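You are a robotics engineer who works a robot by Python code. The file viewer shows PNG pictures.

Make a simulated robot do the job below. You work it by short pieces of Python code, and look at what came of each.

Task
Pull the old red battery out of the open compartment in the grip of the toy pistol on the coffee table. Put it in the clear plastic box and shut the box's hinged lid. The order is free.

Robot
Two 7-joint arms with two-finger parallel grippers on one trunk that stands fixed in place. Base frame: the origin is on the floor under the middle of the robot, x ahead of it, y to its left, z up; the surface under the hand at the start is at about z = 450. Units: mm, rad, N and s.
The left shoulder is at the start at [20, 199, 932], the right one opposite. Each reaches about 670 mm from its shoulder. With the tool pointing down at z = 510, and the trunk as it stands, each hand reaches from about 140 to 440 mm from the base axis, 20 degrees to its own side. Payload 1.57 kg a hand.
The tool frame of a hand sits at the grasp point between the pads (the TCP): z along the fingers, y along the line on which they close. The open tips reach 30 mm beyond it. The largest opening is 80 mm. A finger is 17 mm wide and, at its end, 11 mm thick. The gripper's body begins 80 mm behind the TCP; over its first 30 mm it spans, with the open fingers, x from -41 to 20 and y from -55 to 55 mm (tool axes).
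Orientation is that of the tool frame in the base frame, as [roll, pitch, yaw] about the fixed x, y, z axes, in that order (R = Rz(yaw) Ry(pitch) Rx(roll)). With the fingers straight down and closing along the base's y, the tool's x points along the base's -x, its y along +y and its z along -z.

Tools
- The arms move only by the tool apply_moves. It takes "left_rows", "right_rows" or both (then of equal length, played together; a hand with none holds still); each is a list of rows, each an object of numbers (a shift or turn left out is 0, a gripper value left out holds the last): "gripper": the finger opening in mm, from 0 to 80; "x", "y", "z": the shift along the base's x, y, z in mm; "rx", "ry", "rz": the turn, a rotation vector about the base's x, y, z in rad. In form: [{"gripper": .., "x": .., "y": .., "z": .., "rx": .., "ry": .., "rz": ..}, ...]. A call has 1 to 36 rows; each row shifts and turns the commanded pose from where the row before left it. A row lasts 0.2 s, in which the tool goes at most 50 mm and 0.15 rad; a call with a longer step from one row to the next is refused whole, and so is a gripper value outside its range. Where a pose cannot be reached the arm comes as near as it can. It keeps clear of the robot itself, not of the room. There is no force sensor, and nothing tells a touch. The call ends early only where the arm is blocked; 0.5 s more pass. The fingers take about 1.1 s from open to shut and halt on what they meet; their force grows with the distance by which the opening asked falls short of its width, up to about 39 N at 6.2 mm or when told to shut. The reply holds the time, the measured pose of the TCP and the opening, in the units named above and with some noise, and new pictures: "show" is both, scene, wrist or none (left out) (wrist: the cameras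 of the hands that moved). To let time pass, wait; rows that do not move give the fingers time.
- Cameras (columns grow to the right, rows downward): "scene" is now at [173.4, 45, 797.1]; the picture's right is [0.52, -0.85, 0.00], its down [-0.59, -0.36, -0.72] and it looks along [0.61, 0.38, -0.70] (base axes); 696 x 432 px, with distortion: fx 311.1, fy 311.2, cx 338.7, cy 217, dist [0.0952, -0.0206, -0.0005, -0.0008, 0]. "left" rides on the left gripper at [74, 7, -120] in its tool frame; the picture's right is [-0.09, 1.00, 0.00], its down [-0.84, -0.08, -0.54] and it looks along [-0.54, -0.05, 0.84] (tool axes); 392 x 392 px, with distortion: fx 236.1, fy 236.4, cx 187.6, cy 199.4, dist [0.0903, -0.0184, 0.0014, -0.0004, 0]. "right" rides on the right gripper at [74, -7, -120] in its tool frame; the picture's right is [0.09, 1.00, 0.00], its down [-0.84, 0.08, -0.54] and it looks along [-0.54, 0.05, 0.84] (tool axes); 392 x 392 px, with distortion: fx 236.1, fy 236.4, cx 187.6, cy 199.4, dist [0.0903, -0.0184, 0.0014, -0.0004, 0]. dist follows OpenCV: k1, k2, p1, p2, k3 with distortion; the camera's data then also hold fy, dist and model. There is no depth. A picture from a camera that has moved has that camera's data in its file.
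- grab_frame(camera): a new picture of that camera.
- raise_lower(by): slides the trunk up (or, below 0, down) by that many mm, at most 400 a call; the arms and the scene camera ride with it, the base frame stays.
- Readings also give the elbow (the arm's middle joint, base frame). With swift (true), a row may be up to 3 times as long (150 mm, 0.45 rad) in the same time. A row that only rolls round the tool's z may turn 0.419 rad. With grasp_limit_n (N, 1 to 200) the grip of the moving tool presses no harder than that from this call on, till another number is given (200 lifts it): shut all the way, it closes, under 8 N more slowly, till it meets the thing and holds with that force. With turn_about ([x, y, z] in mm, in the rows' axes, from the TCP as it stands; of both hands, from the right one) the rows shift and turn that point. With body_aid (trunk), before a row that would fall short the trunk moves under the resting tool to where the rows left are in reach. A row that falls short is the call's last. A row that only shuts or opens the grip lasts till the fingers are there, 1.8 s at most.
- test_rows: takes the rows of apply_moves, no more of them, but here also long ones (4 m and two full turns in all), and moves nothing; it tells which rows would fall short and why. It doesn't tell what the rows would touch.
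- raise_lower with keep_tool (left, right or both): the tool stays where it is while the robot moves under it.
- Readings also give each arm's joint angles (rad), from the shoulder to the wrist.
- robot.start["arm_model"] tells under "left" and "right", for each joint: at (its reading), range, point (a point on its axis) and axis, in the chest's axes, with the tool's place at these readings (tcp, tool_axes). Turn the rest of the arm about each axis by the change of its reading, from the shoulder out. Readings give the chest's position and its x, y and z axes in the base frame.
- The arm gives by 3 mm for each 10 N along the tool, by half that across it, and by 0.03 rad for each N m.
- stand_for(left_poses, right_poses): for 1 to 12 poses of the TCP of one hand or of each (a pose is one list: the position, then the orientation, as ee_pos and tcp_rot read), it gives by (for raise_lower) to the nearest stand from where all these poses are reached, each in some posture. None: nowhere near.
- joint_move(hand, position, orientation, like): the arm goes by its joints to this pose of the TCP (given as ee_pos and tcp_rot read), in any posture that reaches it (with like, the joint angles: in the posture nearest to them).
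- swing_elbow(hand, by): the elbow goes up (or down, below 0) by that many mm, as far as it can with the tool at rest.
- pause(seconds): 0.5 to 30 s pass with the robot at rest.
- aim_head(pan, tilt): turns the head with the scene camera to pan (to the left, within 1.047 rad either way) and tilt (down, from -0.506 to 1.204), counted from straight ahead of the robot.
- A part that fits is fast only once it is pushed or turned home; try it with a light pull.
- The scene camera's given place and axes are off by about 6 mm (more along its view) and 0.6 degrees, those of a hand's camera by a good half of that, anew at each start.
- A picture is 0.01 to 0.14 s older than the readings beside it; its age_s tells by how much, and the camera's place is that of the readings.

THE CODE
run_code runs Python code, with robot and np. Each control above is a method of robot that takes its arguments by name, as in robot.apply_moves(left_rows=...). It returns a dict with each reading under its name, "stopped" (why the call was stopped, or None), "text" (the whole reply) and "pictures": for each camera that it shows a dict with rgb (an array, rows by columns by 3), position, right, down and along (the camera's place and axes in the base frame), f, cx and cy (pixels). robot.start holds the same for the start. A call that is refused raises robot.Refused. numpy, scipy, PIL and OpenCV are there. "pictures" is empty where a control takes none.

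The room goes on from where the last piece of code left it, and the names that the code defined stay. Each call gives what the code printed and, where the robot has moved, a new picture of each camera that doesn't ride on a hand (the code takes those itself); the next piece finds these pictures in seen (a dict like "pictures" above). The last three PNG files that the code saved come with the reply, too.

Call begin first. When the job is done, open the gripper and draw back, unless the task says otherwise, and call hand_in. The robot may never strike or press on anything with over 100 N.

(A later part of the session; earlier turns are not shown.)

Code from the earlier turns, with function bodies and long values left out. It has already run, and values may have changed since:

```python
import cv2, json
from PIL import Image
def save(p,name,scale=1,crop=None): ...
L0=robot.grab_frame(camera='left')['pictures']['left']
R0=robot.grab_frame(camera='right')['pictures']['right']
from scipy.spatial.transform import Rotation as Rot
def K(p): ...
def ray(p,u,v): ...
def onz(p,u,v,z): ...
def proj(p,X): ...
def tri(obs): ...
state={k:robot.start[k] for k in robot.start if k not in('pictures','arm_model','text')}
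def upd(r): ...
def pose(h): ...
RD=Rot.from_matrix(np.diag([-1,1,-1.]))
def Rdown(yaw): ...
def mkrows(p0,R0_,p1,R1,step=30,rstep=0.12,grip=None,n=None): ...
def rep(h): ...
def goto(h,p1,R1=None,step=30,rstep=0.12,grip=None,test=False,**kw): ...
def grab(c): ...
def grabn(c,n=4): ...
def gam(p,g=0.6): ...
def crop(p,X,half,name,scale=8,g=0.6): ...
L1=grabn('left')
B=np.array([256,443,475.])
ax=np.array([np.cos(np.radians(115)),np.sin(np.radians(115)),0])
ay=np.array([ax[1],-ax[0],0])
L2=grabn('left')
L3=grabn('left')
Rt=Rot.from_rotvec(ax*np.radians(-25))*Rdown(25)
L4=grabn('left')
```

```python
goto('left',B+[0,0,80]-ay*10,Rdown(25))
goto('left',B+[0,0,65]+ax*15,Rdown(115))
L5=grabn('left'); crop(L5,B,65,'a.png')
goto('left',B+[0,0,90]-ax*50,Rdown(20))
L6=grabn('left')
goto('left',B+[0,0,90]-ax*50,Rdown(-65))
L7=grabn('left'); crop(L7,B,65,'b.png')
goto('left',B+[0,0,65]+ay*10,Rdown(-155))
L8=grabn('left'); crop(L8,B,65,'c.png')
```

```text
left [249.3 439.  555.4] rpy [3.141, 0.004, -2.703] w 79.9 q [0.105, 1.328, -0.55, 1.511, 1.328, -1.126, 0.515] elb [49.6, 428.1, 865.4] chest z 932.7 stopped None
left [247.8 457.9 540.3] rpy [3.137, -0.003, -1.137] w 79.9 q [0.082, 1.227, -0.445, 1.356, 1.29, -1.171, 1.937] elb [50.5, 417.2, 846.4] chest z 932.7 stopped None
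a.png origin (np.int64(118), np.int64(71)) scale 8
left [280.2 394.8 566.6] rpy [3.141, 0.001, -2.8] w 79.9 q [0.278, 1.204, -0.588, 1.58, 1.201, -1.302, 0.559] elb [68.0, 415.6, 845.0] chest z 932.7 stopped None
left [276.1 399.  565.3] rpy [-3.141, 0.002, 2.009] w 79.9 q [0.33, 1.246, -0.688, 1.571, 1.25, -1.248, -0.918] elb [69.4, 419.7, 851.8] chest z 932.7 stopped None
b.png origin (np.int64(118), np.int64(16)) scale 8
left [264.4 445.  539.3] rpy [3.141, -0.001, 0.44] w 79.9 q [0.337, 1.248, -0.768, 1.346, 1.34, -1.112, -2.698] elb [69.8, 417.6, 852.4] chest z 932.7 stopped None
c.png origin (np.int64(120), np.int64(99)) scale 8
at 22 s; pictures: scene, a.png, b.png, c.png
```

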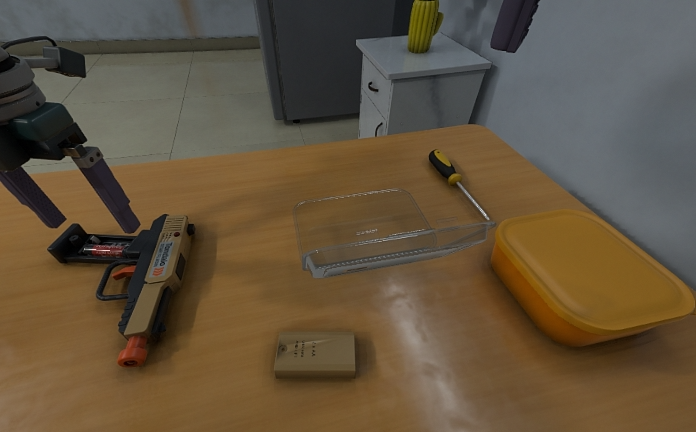

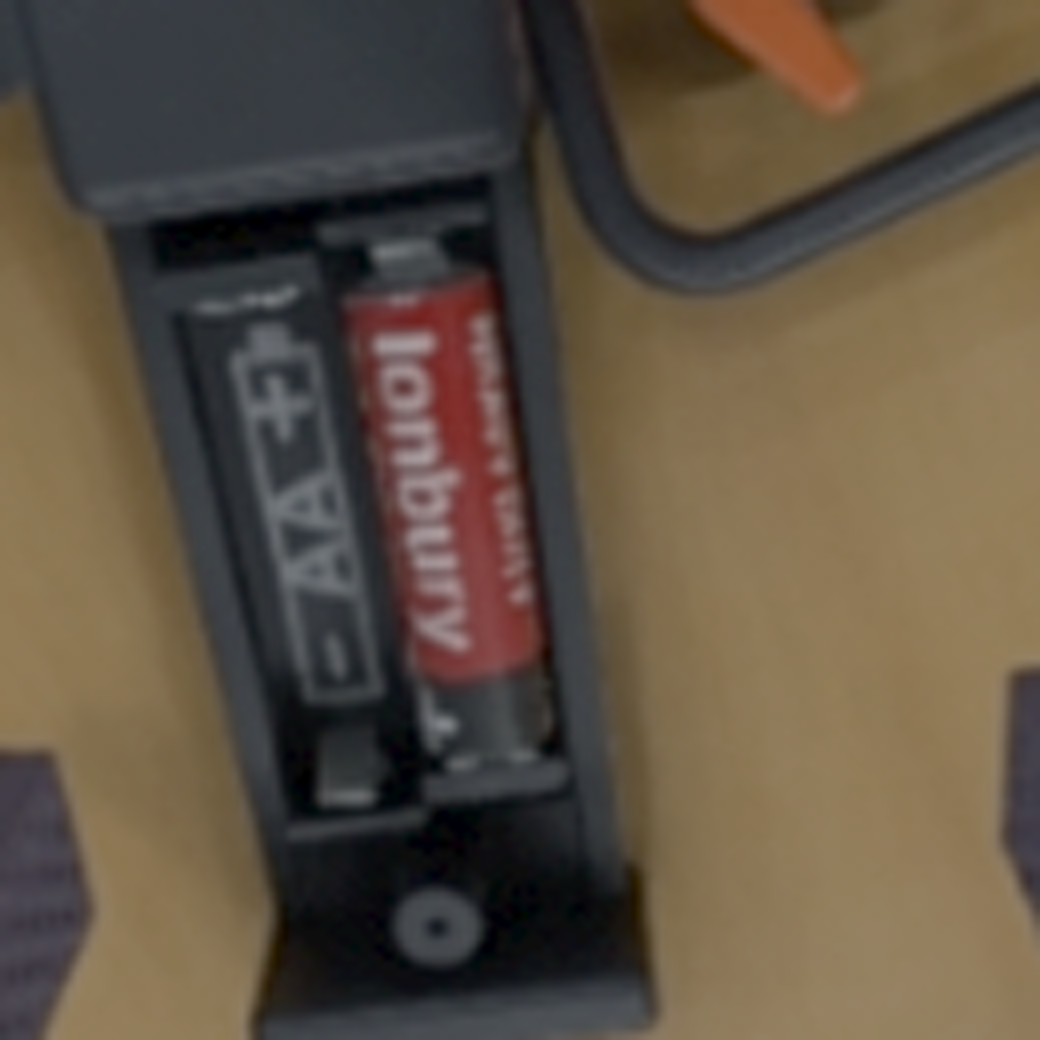

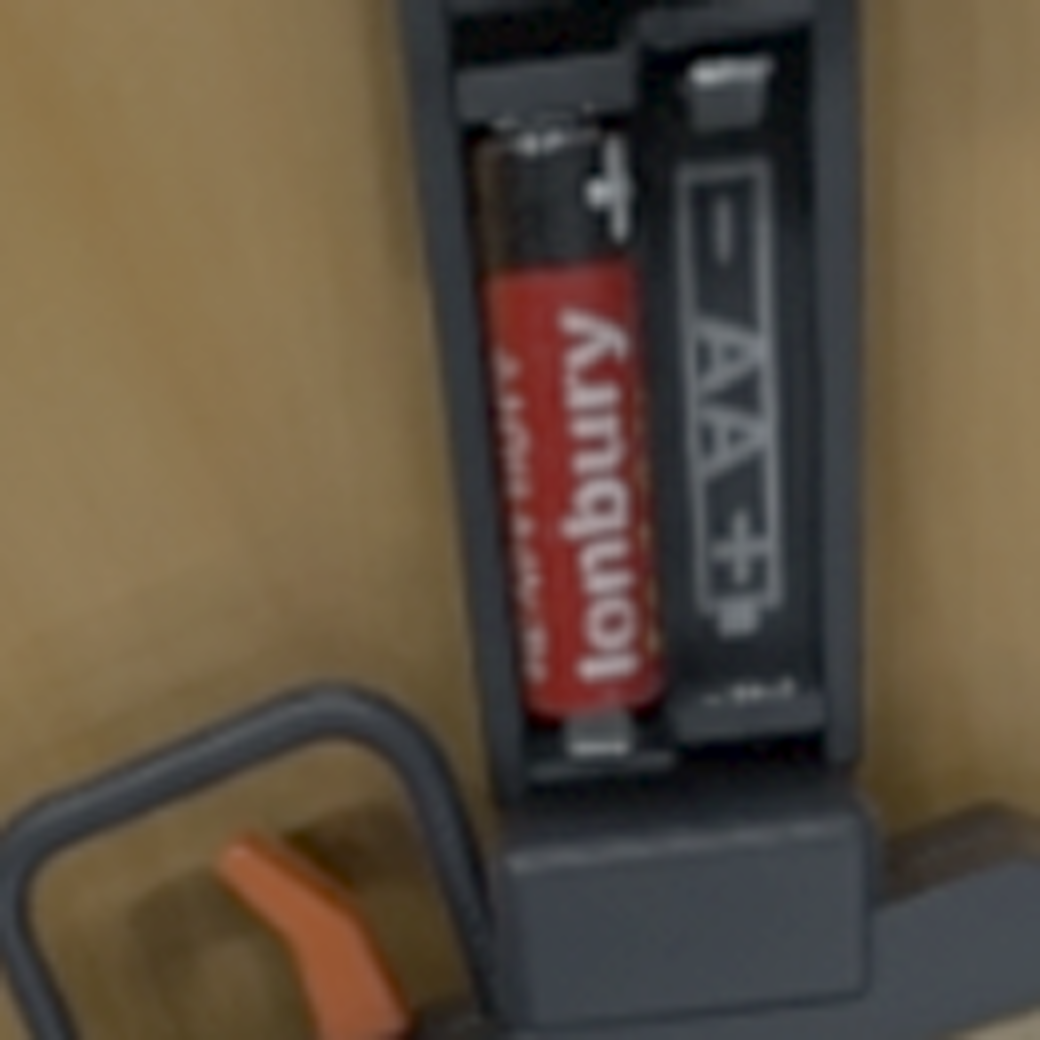

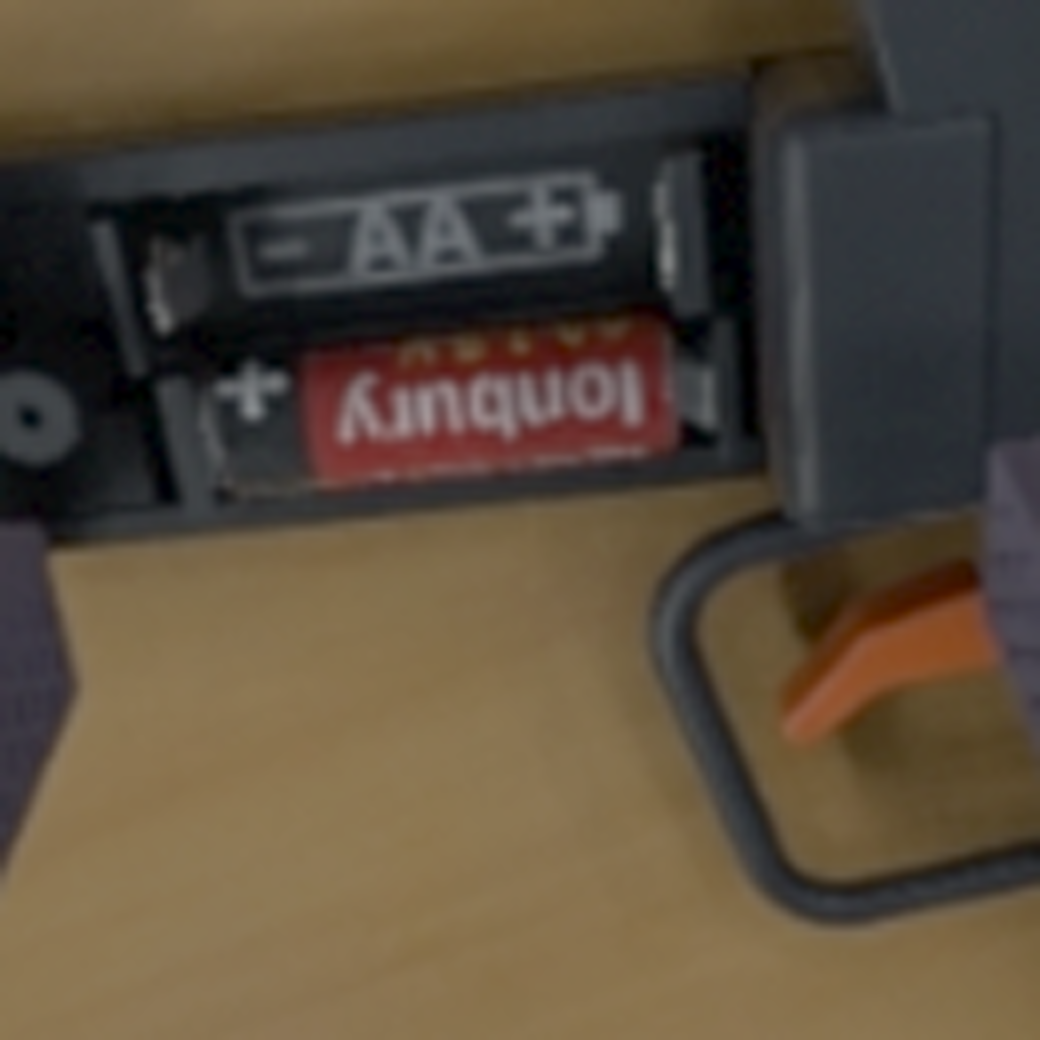

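```python
from scipy.optimize import least_squares
V={1:L1,2:L2,3:L3,4:L4,5:L5,6:L6,7:L7,8:L8,0:L0}
org={2:(120,77),3:(124,98),4:(126,110),5:(118,71),7:(118,16),8:(120,99)}
def cp(i,x,y,s=8): return (org[i][0]+(x+.5)/s-.5, org[i][1]+(y+.5)/s-.5)
man={'plus':{2:(745,505),3:(470,632),5:(280,400),7:(737,555),8:(545,215)},
'minus':{2:(722,210),3:(705,603),5:(337,655),7:(722,228),8:(285,247)},
'screw':{3:(945,595),5:(437,927),8:(30,418)},
'bplus':{2:(603,208),5:(432,727),7:(612,190),8:(252,385)},
'I':{3:(380,572),5:(402,346),7:(610,667),8:(632,392)}}
obs={k:{i:cp(i,*xy) for i,xy in d.items()} for k,d in man.items()}
obs['screw'][1]=(591.5/3-.5,240.5/3-.5)
for k,d in obs.items(): print(k,tri([(V[i],*uv) for i,uv in d.items()]))
def corr(p,c):
    M=np.stack([p['right'],p['down'],p['along']],1); U,_,Vt=np.linalg.svd(M); M=U@Vt
    q=dict(p); q['position']=np.array(p['position'])+M@c[:3]; M2=M@Rot.from_rotvec(c[3:6]).as_matrix()
    q['right'],q['down'],q['along']=M2.T; return q
def ortho(p,C,half,res=0.25,e1=None,e2=None,g=0.6,hy=None):
    e1=ay if e1 is None else e1; e2=-ax if e2 is None else e2
    hy=hy or half
    s=np.arange(-half,half+1e-6,res); t=np.arange(-hy,hy+1e-6,res); a,b=np.meshgrid(s,t)
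    X=np.array(C)+a[...,None]*e1+b[...,None]*e2
    uv=proj(p,X.reshape(-1,3)).reshape(*a.shape,2).astype(np.float32)
    return cv2.remap(gam(p,g),uv[...,0],uv[...,1],cv2.INTER_CUBIC)
ims=[ortho(V[i],[265,400,480],100,0.5) for i in (0,1,2,3,4,5,6,7,8)]
Image.fromarray(np.vstack([np.hstack(ims[i:i+3]) for i in (0,3,6)])).save('a.png')
```

```text
plus (array([280.8, 446.6, 452.7]), [1.4, 0.7, 1.9, 1.6, 3.1])
minus (array([267.8, 472.2, 451.9]), [1.5, 0.9, 1.6, 1.1, 2.9])
screw (array([249.1, 491.7, 472.1]), [2.0, 1.3, 2.9, 1.2])
bplus (array([255.9, 471.4, 464.6]), [2.2, 1.6, 1.2, 2.8])
I (array([270.6, 433.5, 465.9]), [1.5, 1.5, 1.6, 2.6])
at 22 s; pictures: a.png
```

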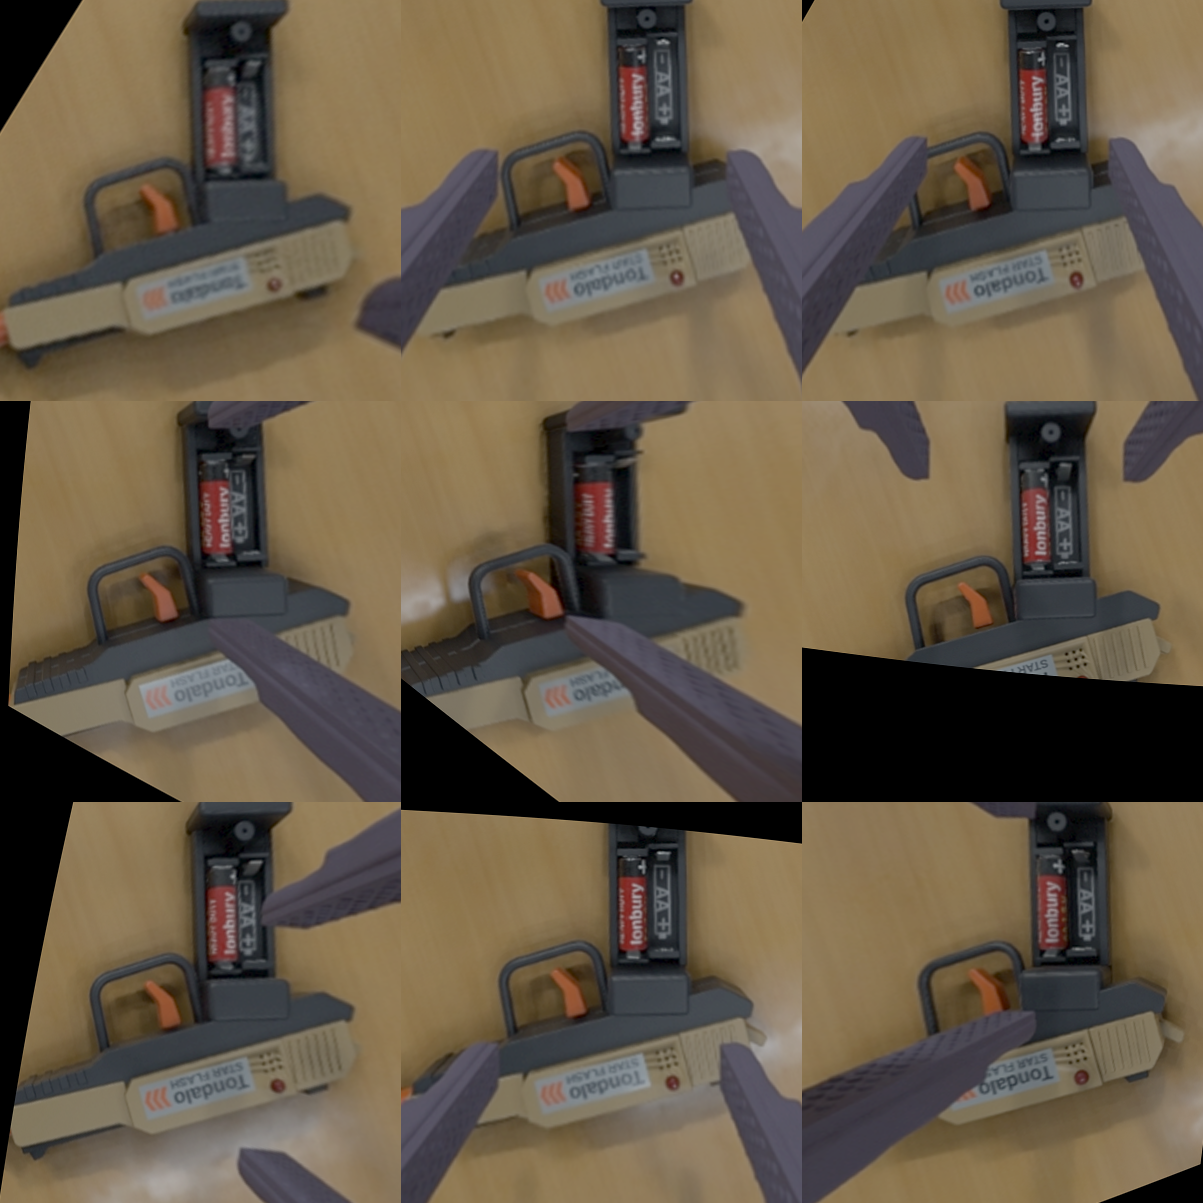

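```python
def o2w(x,y,C=(265,400,480),half=100,res=.5): return np.array(C)+(x*res-half)*ay-(y*res-half)*ax
feats={'led':(o2w(277,282),7,6,[0,1,2,6,7,8]),'chev':(o2w(160,296),7,9,[0,1,2,3,4,6,7]),'tond':(o2w(222,283),7,9,[0,1,2,6,7,8]),
'spk':(o2w(268,262),7,7,[0,1,2,5,6,7,8]),'screw':(np.array([249.1,491.7,472.1]),5,4.5,[0,1,2,5,6,8]),
'plus':(np.array([280.8,446.6,454]),7,5,[1,2,5,6,7,8]),'AA':(np.array([274.5,459,454]),7,5,[1,2,5,6,7,8]),'minus':(np.array([267.8,472.2,454]),7,5,[1,2,5,7,8]),
'lon':(np.array([269,437.5,466]),7,4,[0,1,2,5,6,7]),'ury':(np.array([261,456,466]),7,4,[0,1,2,5,6,7])}
def gray(im): return cv2.cvtColor(im,cv2.COLOR_RGB2GRAY).astype(np.float32)
def match(Vc,feats,sr=7):
    out={}
    for k,(X,ref,h,vs) in feats.items():
        T=gray(ortho(Vc[ref],X,h)); out[k]={}; sc={}
        for i in vs:
            I=gray(ortho(Vc[i],X,h+sr)); m=cv2.matchTemplate(I,T,cv2.TM_CCOEFF_NORMED)
            _,mx,_,loc=cv2.minMaxLoc(m); sc[i]=round(mx,2)
            if mx>0.72:
                Y=X+(loc[0]*.25-sr)*ay-(loc[1]*.25-sr)*ax
                out[k][i]=proj(Vc[i],Y)[0]
        print(k,sc)
    return out
def BA(V,obs,X0):
    ks=list(obs); vi=sorted(V)
    def un(x):
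        c=x[:6]; pv=x[6:6+6*len(vi)].reshape(-1,6); P=x[6+6*len(vi):].reshape(-1,3)
        return c,pv,P
    def f(x):
        c,pv,P=un(x); r=[c[:3]/3,c[3:]/0.006,(pv[:,:3]/0.4).ravel(),(pv[:,3:]/0.002).ravel()]
        for j,i in enumerate(vi):
            q=corr(V[i],c+pv[j]); id_=[n for n,k in enumerate(ks) if i in obs[k]]
            if id_: r.append(((proj(q,P[id_])-np.array([obs[ks[n]][i] for n in id_]))/0.3).ravel())
        return np.concatenate(r)
    x0=np.concatenate([np.zeros(6+6*len(vi)),np.array([X0[k] for k in ks]).ravel()])
    s=least_squares(f,x0,x_scale='jac',loss='soft_l1'); c,pv,P=un(s.x)
    cov=np.linalg.inv(s.jac.T@s.jac); sd=np.sqrt(np.diag(cov))
    print('c',c,'sd',sd[:6],'rms',np.sqrt(np.mean(s.fun**2))); print(pv); print('P sd',sd[-3:])
    return c,{i:corr(V[i],c+pv[j]) for j,i in enumerate(vi)},dict(zip(ks,P))
Vc=V
for it in range(2):
    ob=match(Vc,feats,7 if it==0 else 3)
    cL,Vc,P=BA(V,ob,{k:v[0] for k,v in feats.items()})
    feats={k:(P[k],)+v[1:] for k,v in feats.items()}
for k in P: print(k,P[k])
```

```text
led {0: 0.79, 1: 0.87, 2: 0.91, 6: 0.94, 7: 1.0, 8: 0.89}
chev {0: 0.9, 1: 0.95, 2: 0.96, 3: 0.69, 4: 0.89, 6: 0.95, 7: 1.0}
tond {0: 0.75, 1: 0.79, 2: 0.84, 6: 0.86, 7: 1.0, 8: 0.86}
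spk {0: 0.86, 1: 0.92, 2: 0.94, 5: 0.69, 6: 0.97, 7: 1.0, 8: 0.88}
screw {0: 0.97, 1: 0.97, 2: 0.97, 5: 1.0, 6: 0.98, 8: 0.97}
plus {1: 0.95, 2: 0.98, 5: 0.96, 6: 0.94, 7: 1.0, 8: 0.96}
AA {1: 0.97, 2: 0.98, 5: 0.97, 6: 0.97, 7: 1.0, 8: 0.97}
minus {1: 0.95, 2: 0.97, 5: 0.93, 7: 1.0, 8: 0.89}
lon {0: 0.91, 1: 0.96, 2: 0.97, 5: 0.97, 6: 0.89, 7: 1.0}
ury {0: 0.89, 1: 0.96, 2: 0.97, 5: 0.96, 6: 0.86, 7: 1.0}
c [ 1.413  0.279 -0.942 -0.002  0.002 -0.001] sd [0.81  1.389 1.728 0.003 0.004 0.004] rms 0.6847244375101624
[[ 0.055  0.019 -0.111  0.     0.001  0.001]
 [-0.175  0.189  0.135 -0.001 -0.002  0.001]
 [ 0.088 -0.167 -0.495  0.001 -0.     0.002]
 [-0.    -0.     0.    -0.     0.     0.   ]
 [-0.127  0.025 -0.056 -0.    -0.001 -0.   ]
 [-0.265  0.296 -0.016 -0.002 -0.002  0.   ]
 [-0.111 -0.37   0.526  0.001 -0.001 -0.001]
 [ 0.181 -0.083 -0.334  0.001  0.005 -0.013]
 [ 0.563  0.059  0.402 -0.001  0.003 -0.   ]]
P sd [0.367 0.4   2.046]
led {0: 0.79, 1: 0.87, 2: 0.91, 6: 0.94, 7: 1.0, 8: 0.89}
chev {0: 0.9, 1: 0.95, 2: 0.96, 3: 0.7, 4: 0.88, 6: 0.95, 7: 1.0}
tond {0: 0.74, 1: 0.78, 2: 0.83, 6: 0.86, 7: 1.0, 8: 0.86}
spk {0: 0.86, 1: 0.94, 2: 0.96, 5: 0.7, 6: 0.97, 7: 1.0, 8: 0.89}
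screw {0: 0.97, 1: 0.97, 2: 0.97, 5: 1.0, 6: 0.98, 8: 0.98}
plus {1: 0.95, 2: 0.99, 5: 0.97, 6: 0.94, 7: 1.0, 8: 0.96}
AA {1: 0.96, 2: 0.98, 5: 0.97, 6: 0.96, 7: 1.0, 8: 0.97}
minus {1: 0.95, 2: 0.96, 5: 0.93, 7: 1.0, 8: 0.89}
lon {0: 0.91, 1: 0.96, 2: 0.97, 5: 0.97, 6: 0.89, 7: 1.0}
ury {0: 0.89, 1: 0.96, 2: 0.97, 5: 0.96, 6: 0.86, 7: 1.0}
c [ 1.468  0.767 -1.213 -0.002  0.002 -0.001] sd [0.809 1.399 1.758 0.003 0.004 0.004] rms 0.6915691910837616
[[ 0.063  0.018 -0.114  0.     0.001  0.001]
 [-0.162  0.218  0.219 -0.001 -0.002  0.001]
 [ 0.098 -0.178 -0.44   0.001 -0.     0.002]
 [-0.     0.     0.     0.    -0.     0.   ]
 [-0.108 -0.007 -0.053  0.    -0.001 -0.   ]
 [-0.284  0.296 -0.019 -0.002 -0.002 -0.   ]
 [-0.117 -0.363  0.438  0.001 -0.001 -0.001]
 [ 0.175 -0.087 -0.367  0.001  0.006 -0.014]
 [ 0.463  0.092  0.301 -0.001  0.003 -0.   ]]
P sd [0.369 0.398 2.068]
led [320.286 380.56  481.072]
chev [270.654 348.118 480.596]
tond [295.985 367.513 480.739]
spk [312.116 387.351 480.6  ]
screw [247.961 491.703 475.585]
plus [282.174 447.674 455.526]
AA [275.613 459.943 455.47 ]
minus [268.771 472.968 455.476]
lon [270.342 438.503 469.417]
ury [261.93  456.722 468.948]
at 22 s; pictures: none, as the robot has not moved
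```

```python
C0=np.array([266,447,462.])
def grid(im,half,res,hy=None,step=10):
    im=im.copy(); hy=hy or half
    for s in np.arange(-(half//step)*step,half+1,step):
        x=int(round((s+half)/res)); cv2.line(im,(x,0),(x,8),(0,255,0),1); cv2.putText(im,str(int(s)),(x+2,20),0,0.35,(0,255,0))
        for t in np.arange(-(hy//step)*step,hy+1,step):
            y=int(round((t+hy)/res)); cv2.circle(im,(x,y),1,(0,255,255),-1)
    return im
ims=[grid(ortho(Vc[i],C0,30,0.15,hy=45,g=0.5),30,0.15,45) for i in (7,5,2,4,3,8)]
Image.fromarray(np.vstack([np.hstack(ims[i:i+3]) for i in (0,3)])).save('a.png')
for i in (7,5,2,4,3,8):
    d=Vc[i]['position']-C0; print(i,round(d@ay,1),round(d@ax,1),round(d[2],1))
```

```text
7 -2.9 24.7 224.3
5 -19.8 -56.9 199.2
2 -1.2 60.9 187.9
4 -175.8 9.1 143.9
3 -92.9 7.6 196.2
8 70.8 -10.3 198.7
at 22 s; pictures: a.png
```

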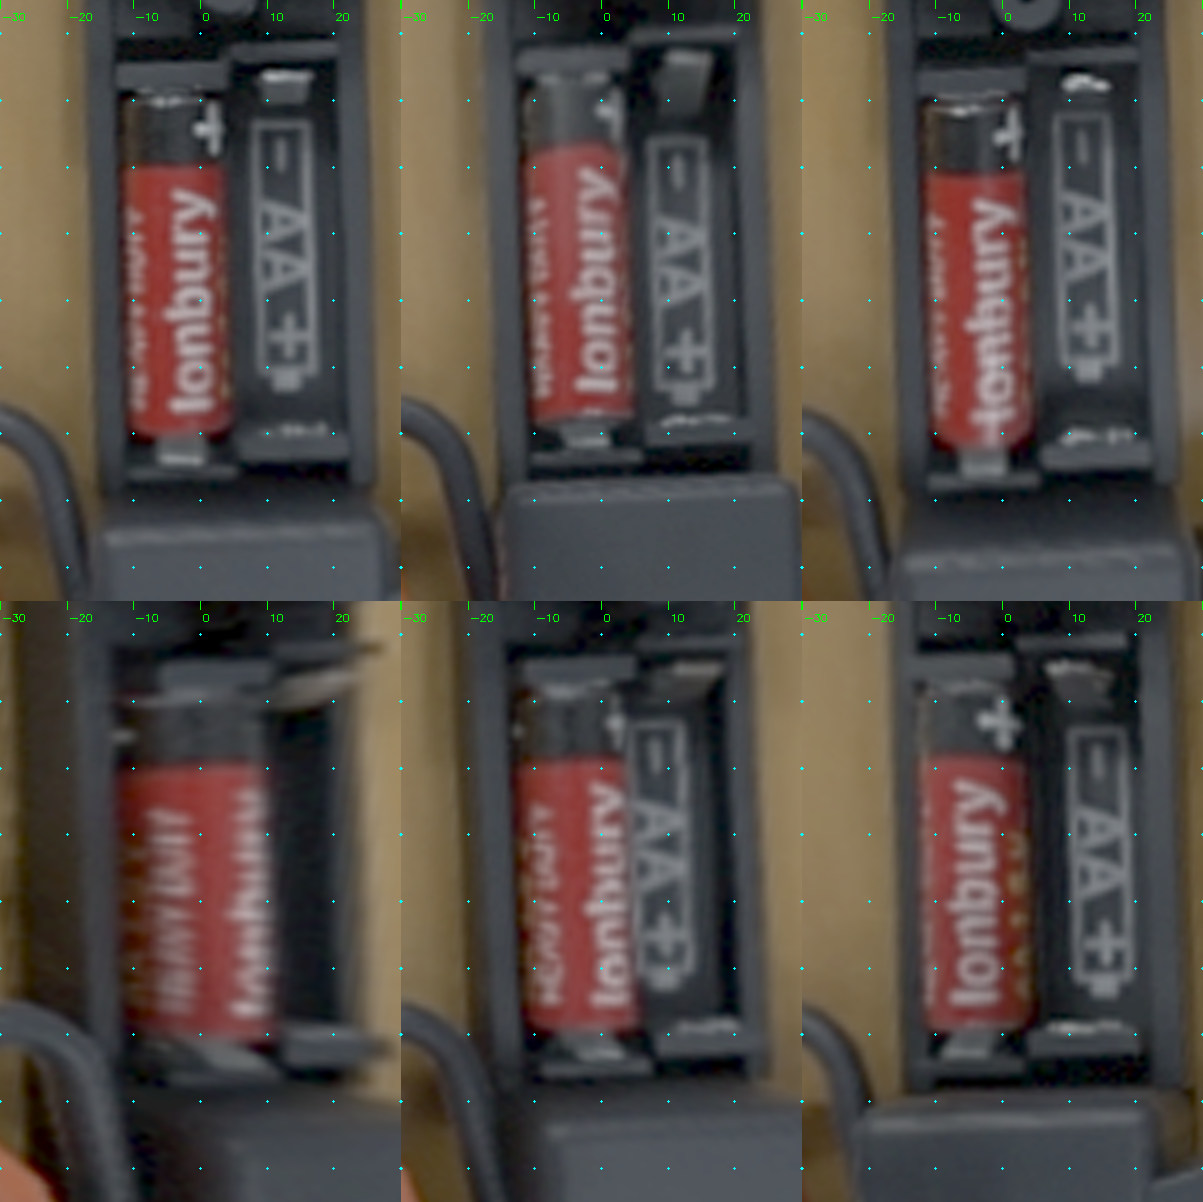

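```python
def Rtool(az,tilt,roll=0):
    # fingers lean toward azimuth az by tilt from straight down; roll about tool z
    R=Rot.from_euler('z',az,degrees=True)*Rot.from_euler('y',-tilt,degrees=True)*RD*Rot.from_euler('z',roll,degrees=True)
    return R
def p6(p,R): return [float(v) for v in list(p)+list(R.as_euler('xyz'))]
print(Rtool(68,50).apply([0,0,1]),Rtool(68,50).apply([1,0,0]))
import time
for name,Pp in dict(front=(229,323,495),label=(275,362,495)).items():
  for az,tilt in [(68,30),(68,45),(68,60),(68,75),(40,45),(90,45),(90,60)]:
    out=[]
    for roll in (0,90,180):
        r=robot.stand_for(right_poses=[p6(Pp,Rtool(az,tilt,roll))])
        out.append(r.get('by'))
    print(name,az,tilt,out)
print(r)
```

```text
[ 0.287  0.71  -0.643] [-0.241 -0.596 -0.766]
front 68 30 [None, None, None]
front 68 45 [None, None, None]
front 68 60 [None, None, None]
front 68 75 [None, None, None]
front 40 45 [None, None, None]
front 90 45 [None, None, None]
front 90 60 [-300.0, -300.0, -300.0]
label 68 30 [None, None, None]
label 68 45 [None, None, None]
label 68 60 [None, None, None]
label 68 75 [None, None, None]
label 40 45 [None, None, None]
label 90 45 [None, None, None]
label 90 60 [None, None, None]
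{'stopped': None, 'text': 'by: None', 'by': None, 'pictures': {}}
at 22 s; pictures: scene
```

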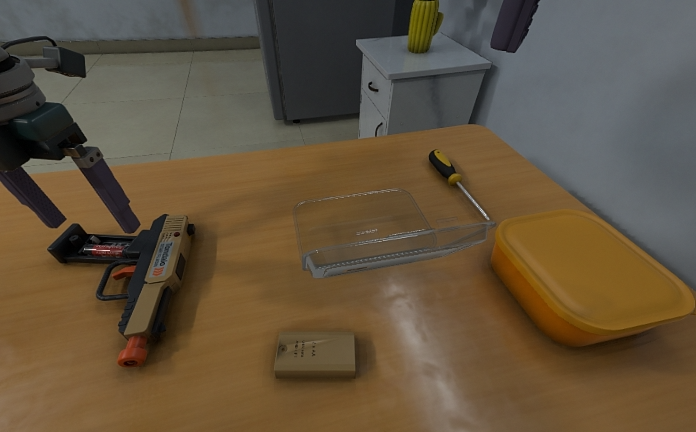

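```python
def wait(t=0.5): return upd(robot.pause(seconds=t))
def grip(h,w,**kw):
    r=upd(robot.apply_moves(**{h+'_rows':[{'gripper':float(w)}]},**kw)); print(h,'width',state[h+'_width']); return r
BC=C0+5*ax-3.45*ay; BC[2]=462.4; print(BC)
ang=116.6
ax=np.array([np.cos(np.radians(ang)),np.sin(np.radians(ang)),0]); ay=np.array([ax[1],-ax[0],0])
RG=Rdown(ang-180)
goto('left',BC+[0,0,75],RG)
FT={}
for w in (80,40,20):
    grip('left',w); wait(0.5)
    FT[w]=(corr(grabn('left'),cL),pose('left'),state['left_width'])
ims=[]
for w,(p,(t,R),ww) in FT.items():
    im=cv2.resize(gam(p)[110:230,100:280],None,fx=6,fy=6,interpolation=cv2.INTER_CUBIC)
    for sx in(-8.5,8.5):
        for sy in(-1,1):
            for th in (0,11):
                u,v=proj(p,t+R.apply([sx,sy*(ww/2+th),30]))[0]
                cv2.circle(im,(int((u-100+.5)*6),int((v-110+.5)*6)),3,(0,255,0) if sx>0 else (255,255,0),-1)
    ims.append(im)
for n,im in zip('abc',ims): Image.fromarray(im).save(n+'.png')
```

```text
[260.76  450.074 462.4  ]
left [259.6 452.4 538.1] rpy [3.14, -0.008, 2.04] w 79.9 q [0.302, 1.251, -0.733, 1.33, 1.339, -1.112, -1.122] elb [65.8, 419.7, 849.9] chest z 932.8 stopped None
left width 79.9
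left width 40.1
left width 20.3
at 29 s; pictures: scene, a.png, b.png, c.png
```

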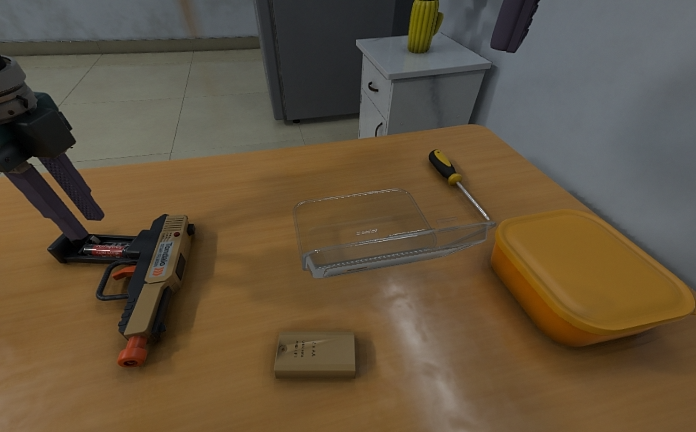

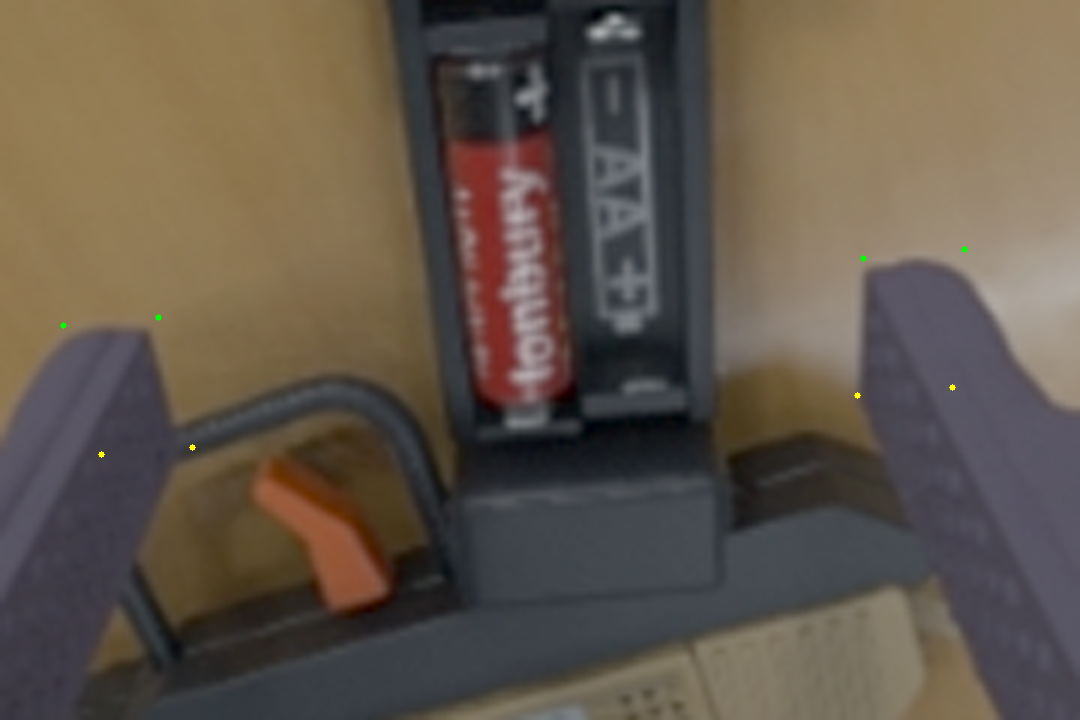

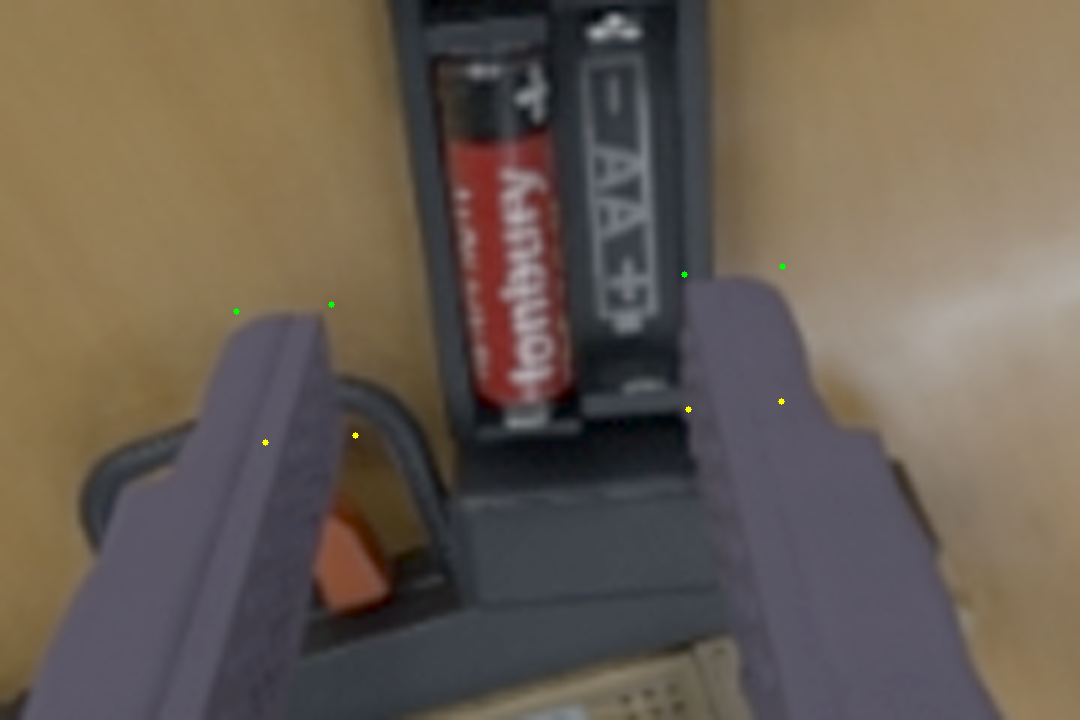

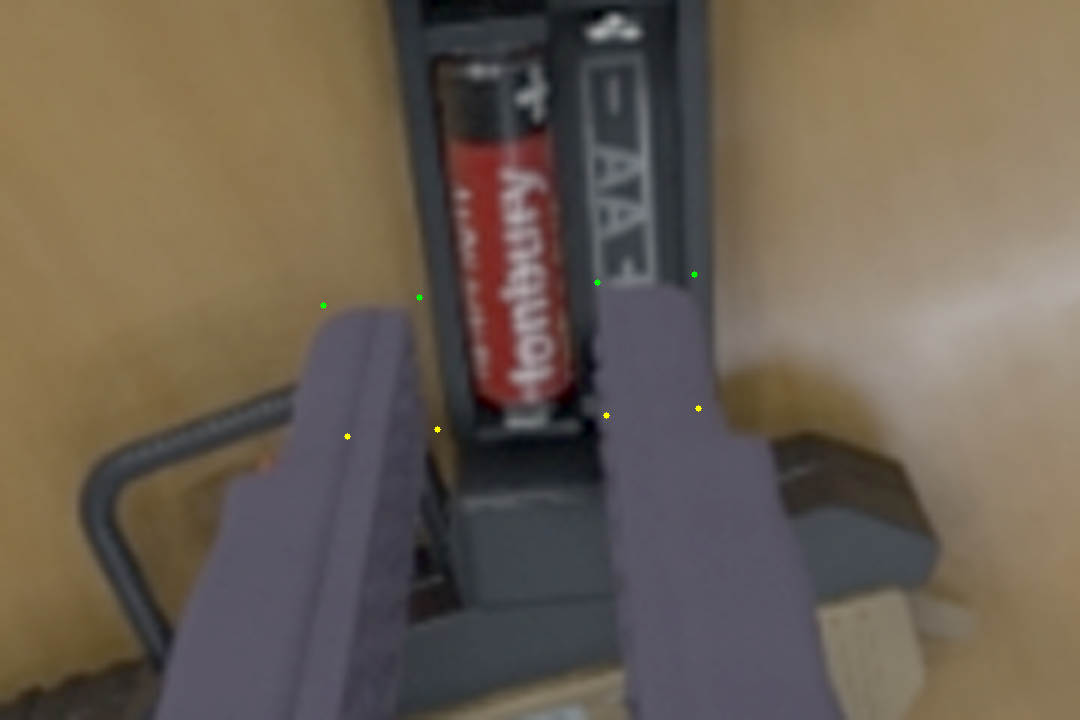

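```python
RT=Rot.from_rotvec(ax*np.radians(10))*RG
tz=RT.apply([0,0,1]); ty=RT.apply([0,1,0]); print(tz,ty,ay)
G=BC-tz*(30-2.3)
print(G)
p0,R0_=pose('left')
rows=mkrows(p0,R0_,G+[0,0,30],RT)+mkrows(G+[0,0,30],RT,G-[0,0,5],RT)
print(robot.test_rows(left_rows=rows)['text'])
print(robot.stand_for(left_poses=[p6(G,RT)])['text'])
```

```text
[-0.155 -0.078 -0.985] [ 0.881  0.441 -0.174] [0.894 0.448 0.   ]
[265.061 452.227 489.679]
every row is in reach
by: -200.0
at 29 s; pictures: scene
```

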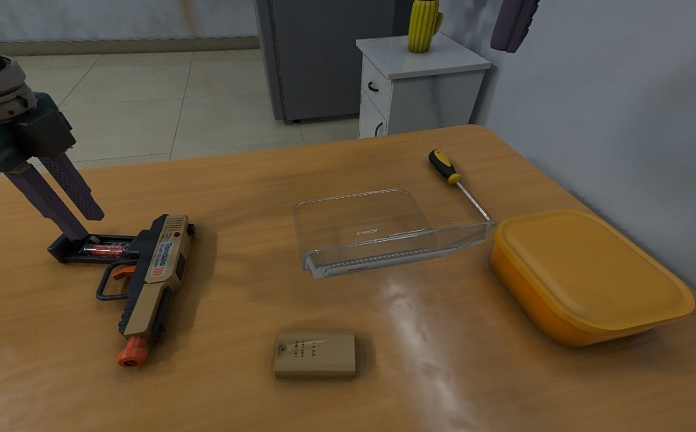

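```python
r=upd(robot.raise_lower(by=-70,keep_tool='left')); print(r['text'])
def meas(h,n=6):
    # average tool pose from hand camera data, no time passes
    ps=[];Rs=[]
    for _ in range(n):
        r=upd(robot.pause(seconds=0.5)); p,R=pose(h); ps.append(p); Rs.append(R.as_quat())
    R=Rot.from_quat(Rs).mean(); p=np.mean(ps,0)
    state[h+'_ee_pos']=list(p); state[h+'_tcp_rot']=list(R.as_euler('xyz'))
    return p,R,np.std(ps,0)
goto('left',G-tz*20,RT,step=10,rstep=0.05)
for i in range(2):
    p,R,sd=meas('left',4); print(p-(G-tz*20),(R*RT.inv()).as_rotvec(),sd)
```

```text
time_s: 30.8
left_ee_pos: [261.0, 451.5, 538.6]
left_tcp_rot: [3.138, -0.008, 2.038]
left_width: 20.3
left_joint angles: [0.332, 1.45, -0.688, 1.538, 1.452, -1.218, -1.056]
left_elbow: [54.0, 434.2, 829.1]
right_ee_pos: [348.6, 15.5, 711.8]
right_tcp_rot: [3.141, 0.001, -3.141]
right_width: 80.0
right_joint angles: [1.602, 0.042, -1.367, 1.312, -1.593, 1.777, -1.869]
right_elbow: [261.2, -184.0, 880.7]
trunk travel left (down, up): [-237.0, 1003.0]
chest position: [-0.3, -0.3, 864.7]
chest axes: [[1.0, 0.0, 0.0], [0.0, 1.0, 0.0], [0.0, 0.0, 1.0]]
head pan, tilt: [0.55, 0.77]
left [267.7 455.5 510.8] rpy [-2.961, 0.009, 2.027] w 20.3 q [0.555, 1.152, -0.71, 1.107, 1.353, -1.491, -1.302] elb [94.5, 411.3, 778.3] chest z 864.8 stopped None
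[-0.741  2.093  1.625] [-0.005  0.002 -0.008] [0.043 0.043 0.   ]
[-0.766  2.093  1.625] [-0.003  0.001 -0.008] [0.    0.043 0.   ]
at 36 s; pictures: scene
```

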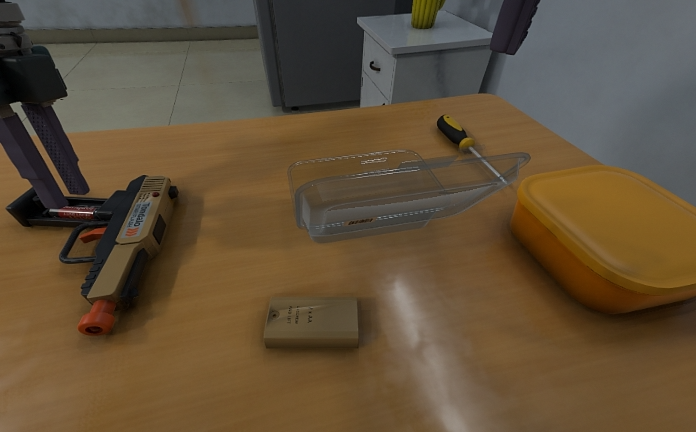

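```python
def fine(h,p1,R1,n=3,tol=0.5,gain=1.0,verbose=True):
    for i in range(n):
        p,R=pose(h); d=np.array(p1)-p; rv=(R1*R.inv()).as_rotvec()
        if np.linalg.norm(d)<tol and np.linalg.norm(rv)<0.006: break
        upd(robot.apply_moves(**{h+'_rows':mkrows(p,R,p+gain*d,Rot.from_rotvec(gain*rv)*R,step=10,rstep=0.05)}))
        p,R=pose(h)
        if verbose: print('err',p-p1,(R*R1.inv()).as_rotvec())
fine('left',G-tz*14,RT)
def look(name='a.png',marks=True,box=(120,120,260,240),s=8,g=0.55):
    wait(0.5); p=corr(grabn('left',3),cL); t,R=pose('left')
    im=cv2.resize(gam(p,g)[box[1]:box[3],box[0]:box[2]],None,fx=s,fy=s,interpolation=cv2.INTER_CUBIC)
    def pt(X): u,v=proj(p,X)[0]; return (int((u-box[0]+.5)*s),int((v-box[1]+.5)*s))
    if marks:
        d=p['position']-BC; n=np.cross(ax,d); n/=np.linalg.norm(n)
        for sg in(-1,1): cv2.line(im,pt(BC+sg*7.1*n-ax*25),pt(BC+sg*7.1*n+ax*25),(0,255,0),1)
        for k in('plus','minus','screw','AA'): cv2.circle(im,pt(P[k]),3,(0,255,255),-1)
    Image.fromarray(im).save(name); return p
H1=look()
```

```text
err [-0.035 -0.816 -0.466] [-0.006 -0.001  0.002]
err [ 0.965 -0.216 -0.766] [0.003 0.004 0.002]
err [-0.035 -0.716 -0.166] [0.003 0.004 0.002]
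at 38 s; pictures: scene, a.png
```

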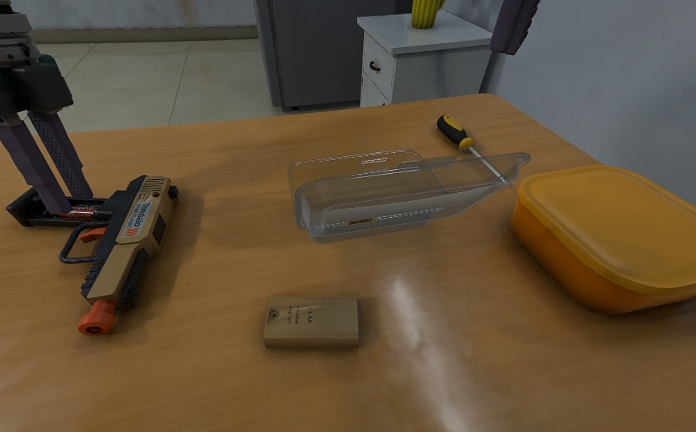

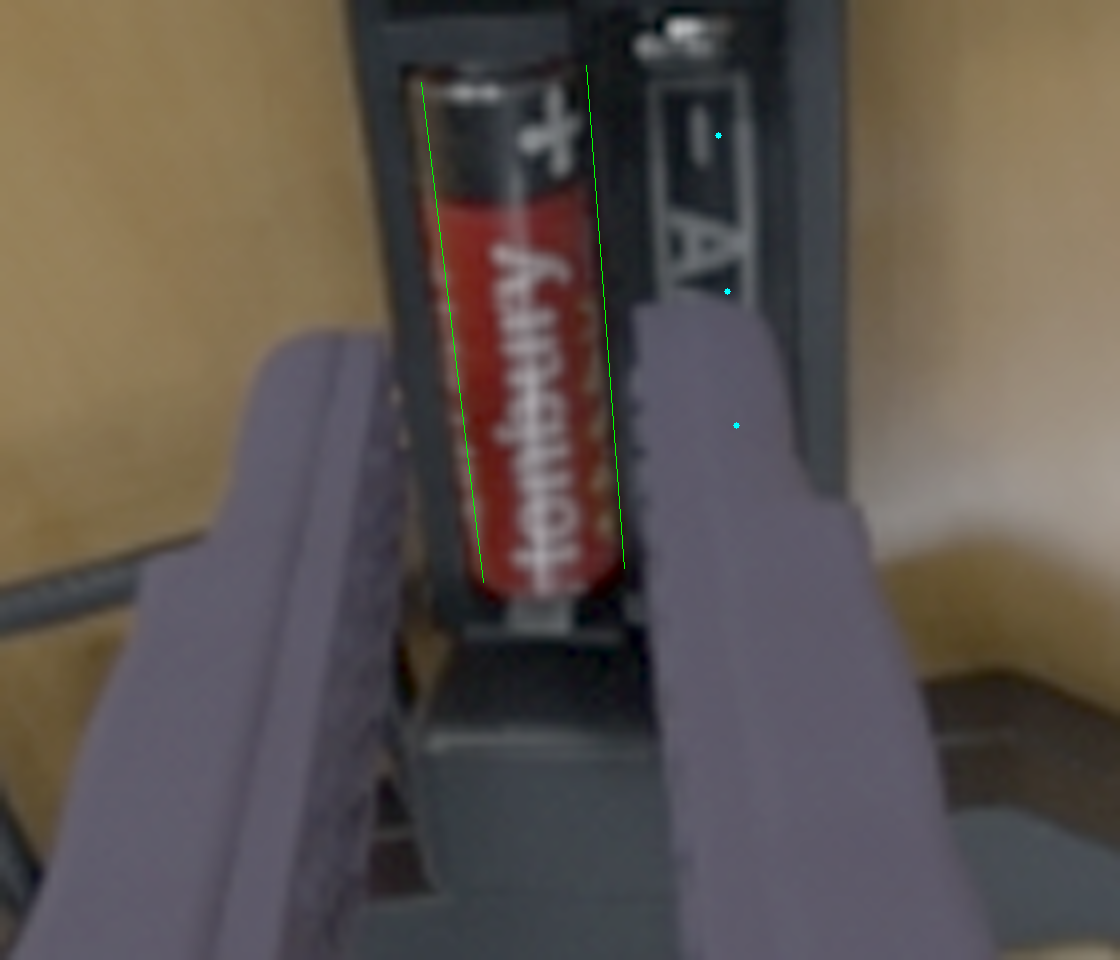

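```python
G=G-0.7*ay
fine('left',G-tz*7,RT,n=1)
def step(h,d,rv=(0,0,0),n=1,**kw):
    d=np.array(d,float)/n; rv=np.array(rv,float)/n
    rows=[dict(x=float(d[0]),y=float(d[1]),z=float(d[2]),rx=float(rv[0]),ry=float(rv[1]),rz=float(rv[2])) for _ in range(n)]
    r=upd(robot.apply_moves(**{h+'_rows':rows},**kw))
    if r['stopped']: print(r['text'])
    return r
def rel():
    p,R=pose('left'); d=p-G; print('rel ax,ay,z',np.array([d@ax,d@ay,d[2]]),'along tz',round(d@tz,2),'ty',round(d@ty,2),'rot',(R*RT.inv()).as_rotvec(),'w',state['left_width'])
rel()
for i in range(3):
    step('left',tz*2); rel()
H2=look()
```

```text
err [0.178 1.142 0.427] [ 0.    -0.005  0.003]
rel ax,ay,z [0.941 1.886 7.321] along tz -7.54 ty 0.59 rot [ 0.    -0.005  0.003] w 20.3
rel ax,ay,z [0.853 0.5   5.721] along tz -5.72 ty -0.5 rot [ 0.    -0.005  0.003] w 20.3
rel ax,ay,z [0.226 1.081 2.821] along tz -2.97 ty 0.57 rot [ 0.    -0.005  0.003] w 20.3
rel ax,ay,z [ 1.256 -0.976  0.821] along tz -0.64 ty -1.1 rot [ 0.    -0.005  0.003] w 20.3
at 41 s; pictures: scene, a.png
```

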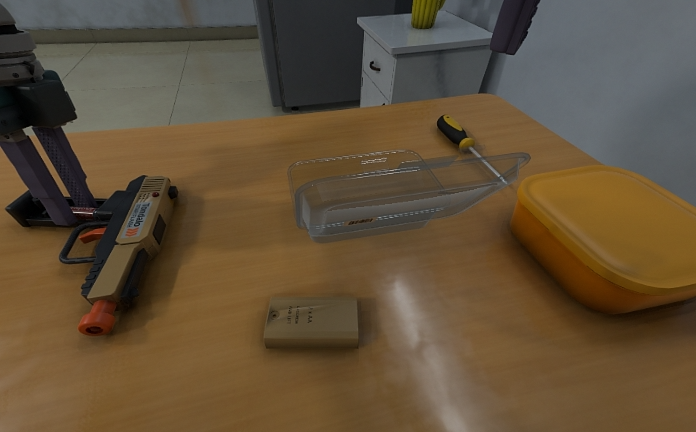

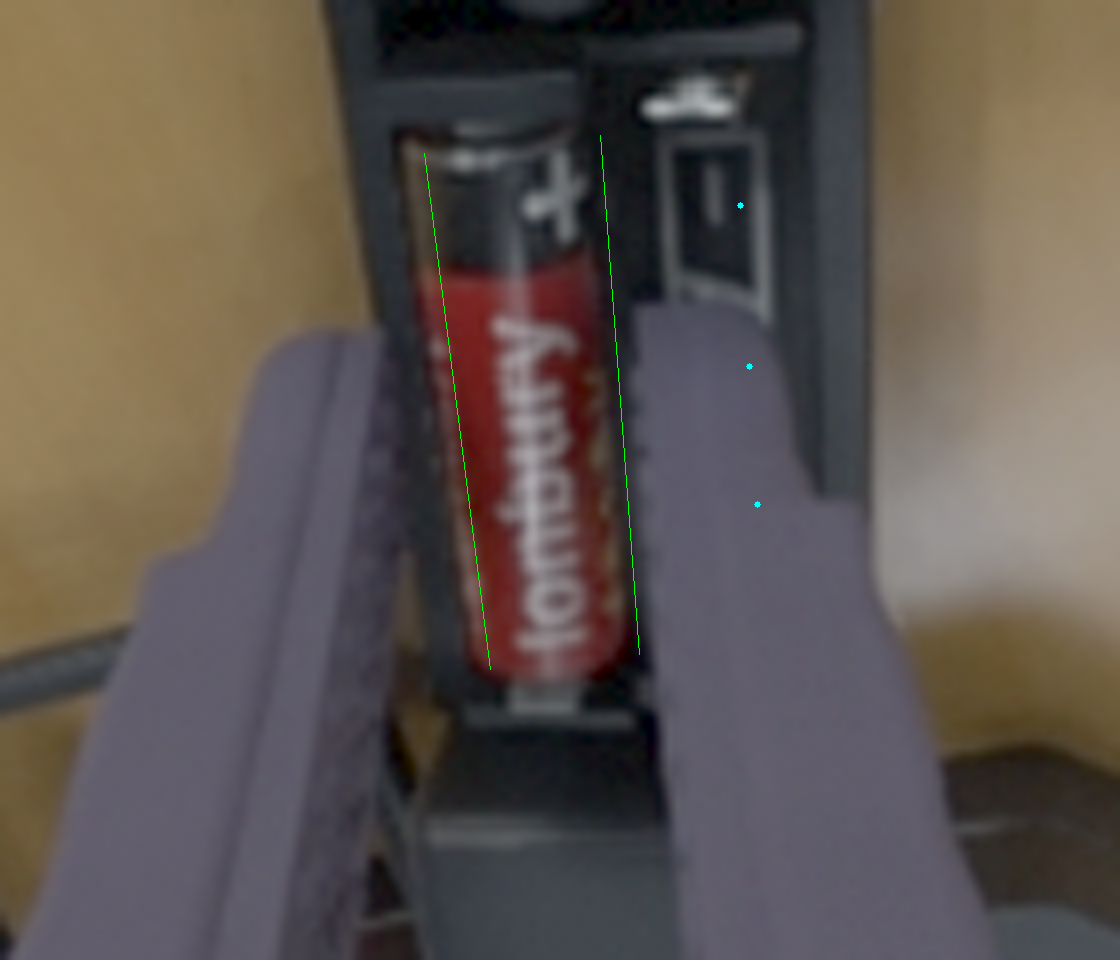

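```python
for i in range(3):
    step('left',tz*1); rel()
H3=look()
```

```text
rel ax,ay,z [ 1.435 -0.886  0.421] along tz -0.26 ty -0.95 rot [ 0.    -0.005  0.003] w 20.3
rel ax,ay,z [ 1.435 -0.886  0.321] along tz -0.16 ty -0.93 rot [ 0.    -0.005  0.003] w 20.4
rel ax,ay,z [ 1.48  -0.752  0.321] along tz -0.19 ty -0.8 rot [-0.001 -0.004  0.003] w 20.4
at 43 s; pictures: scene, a.png
```

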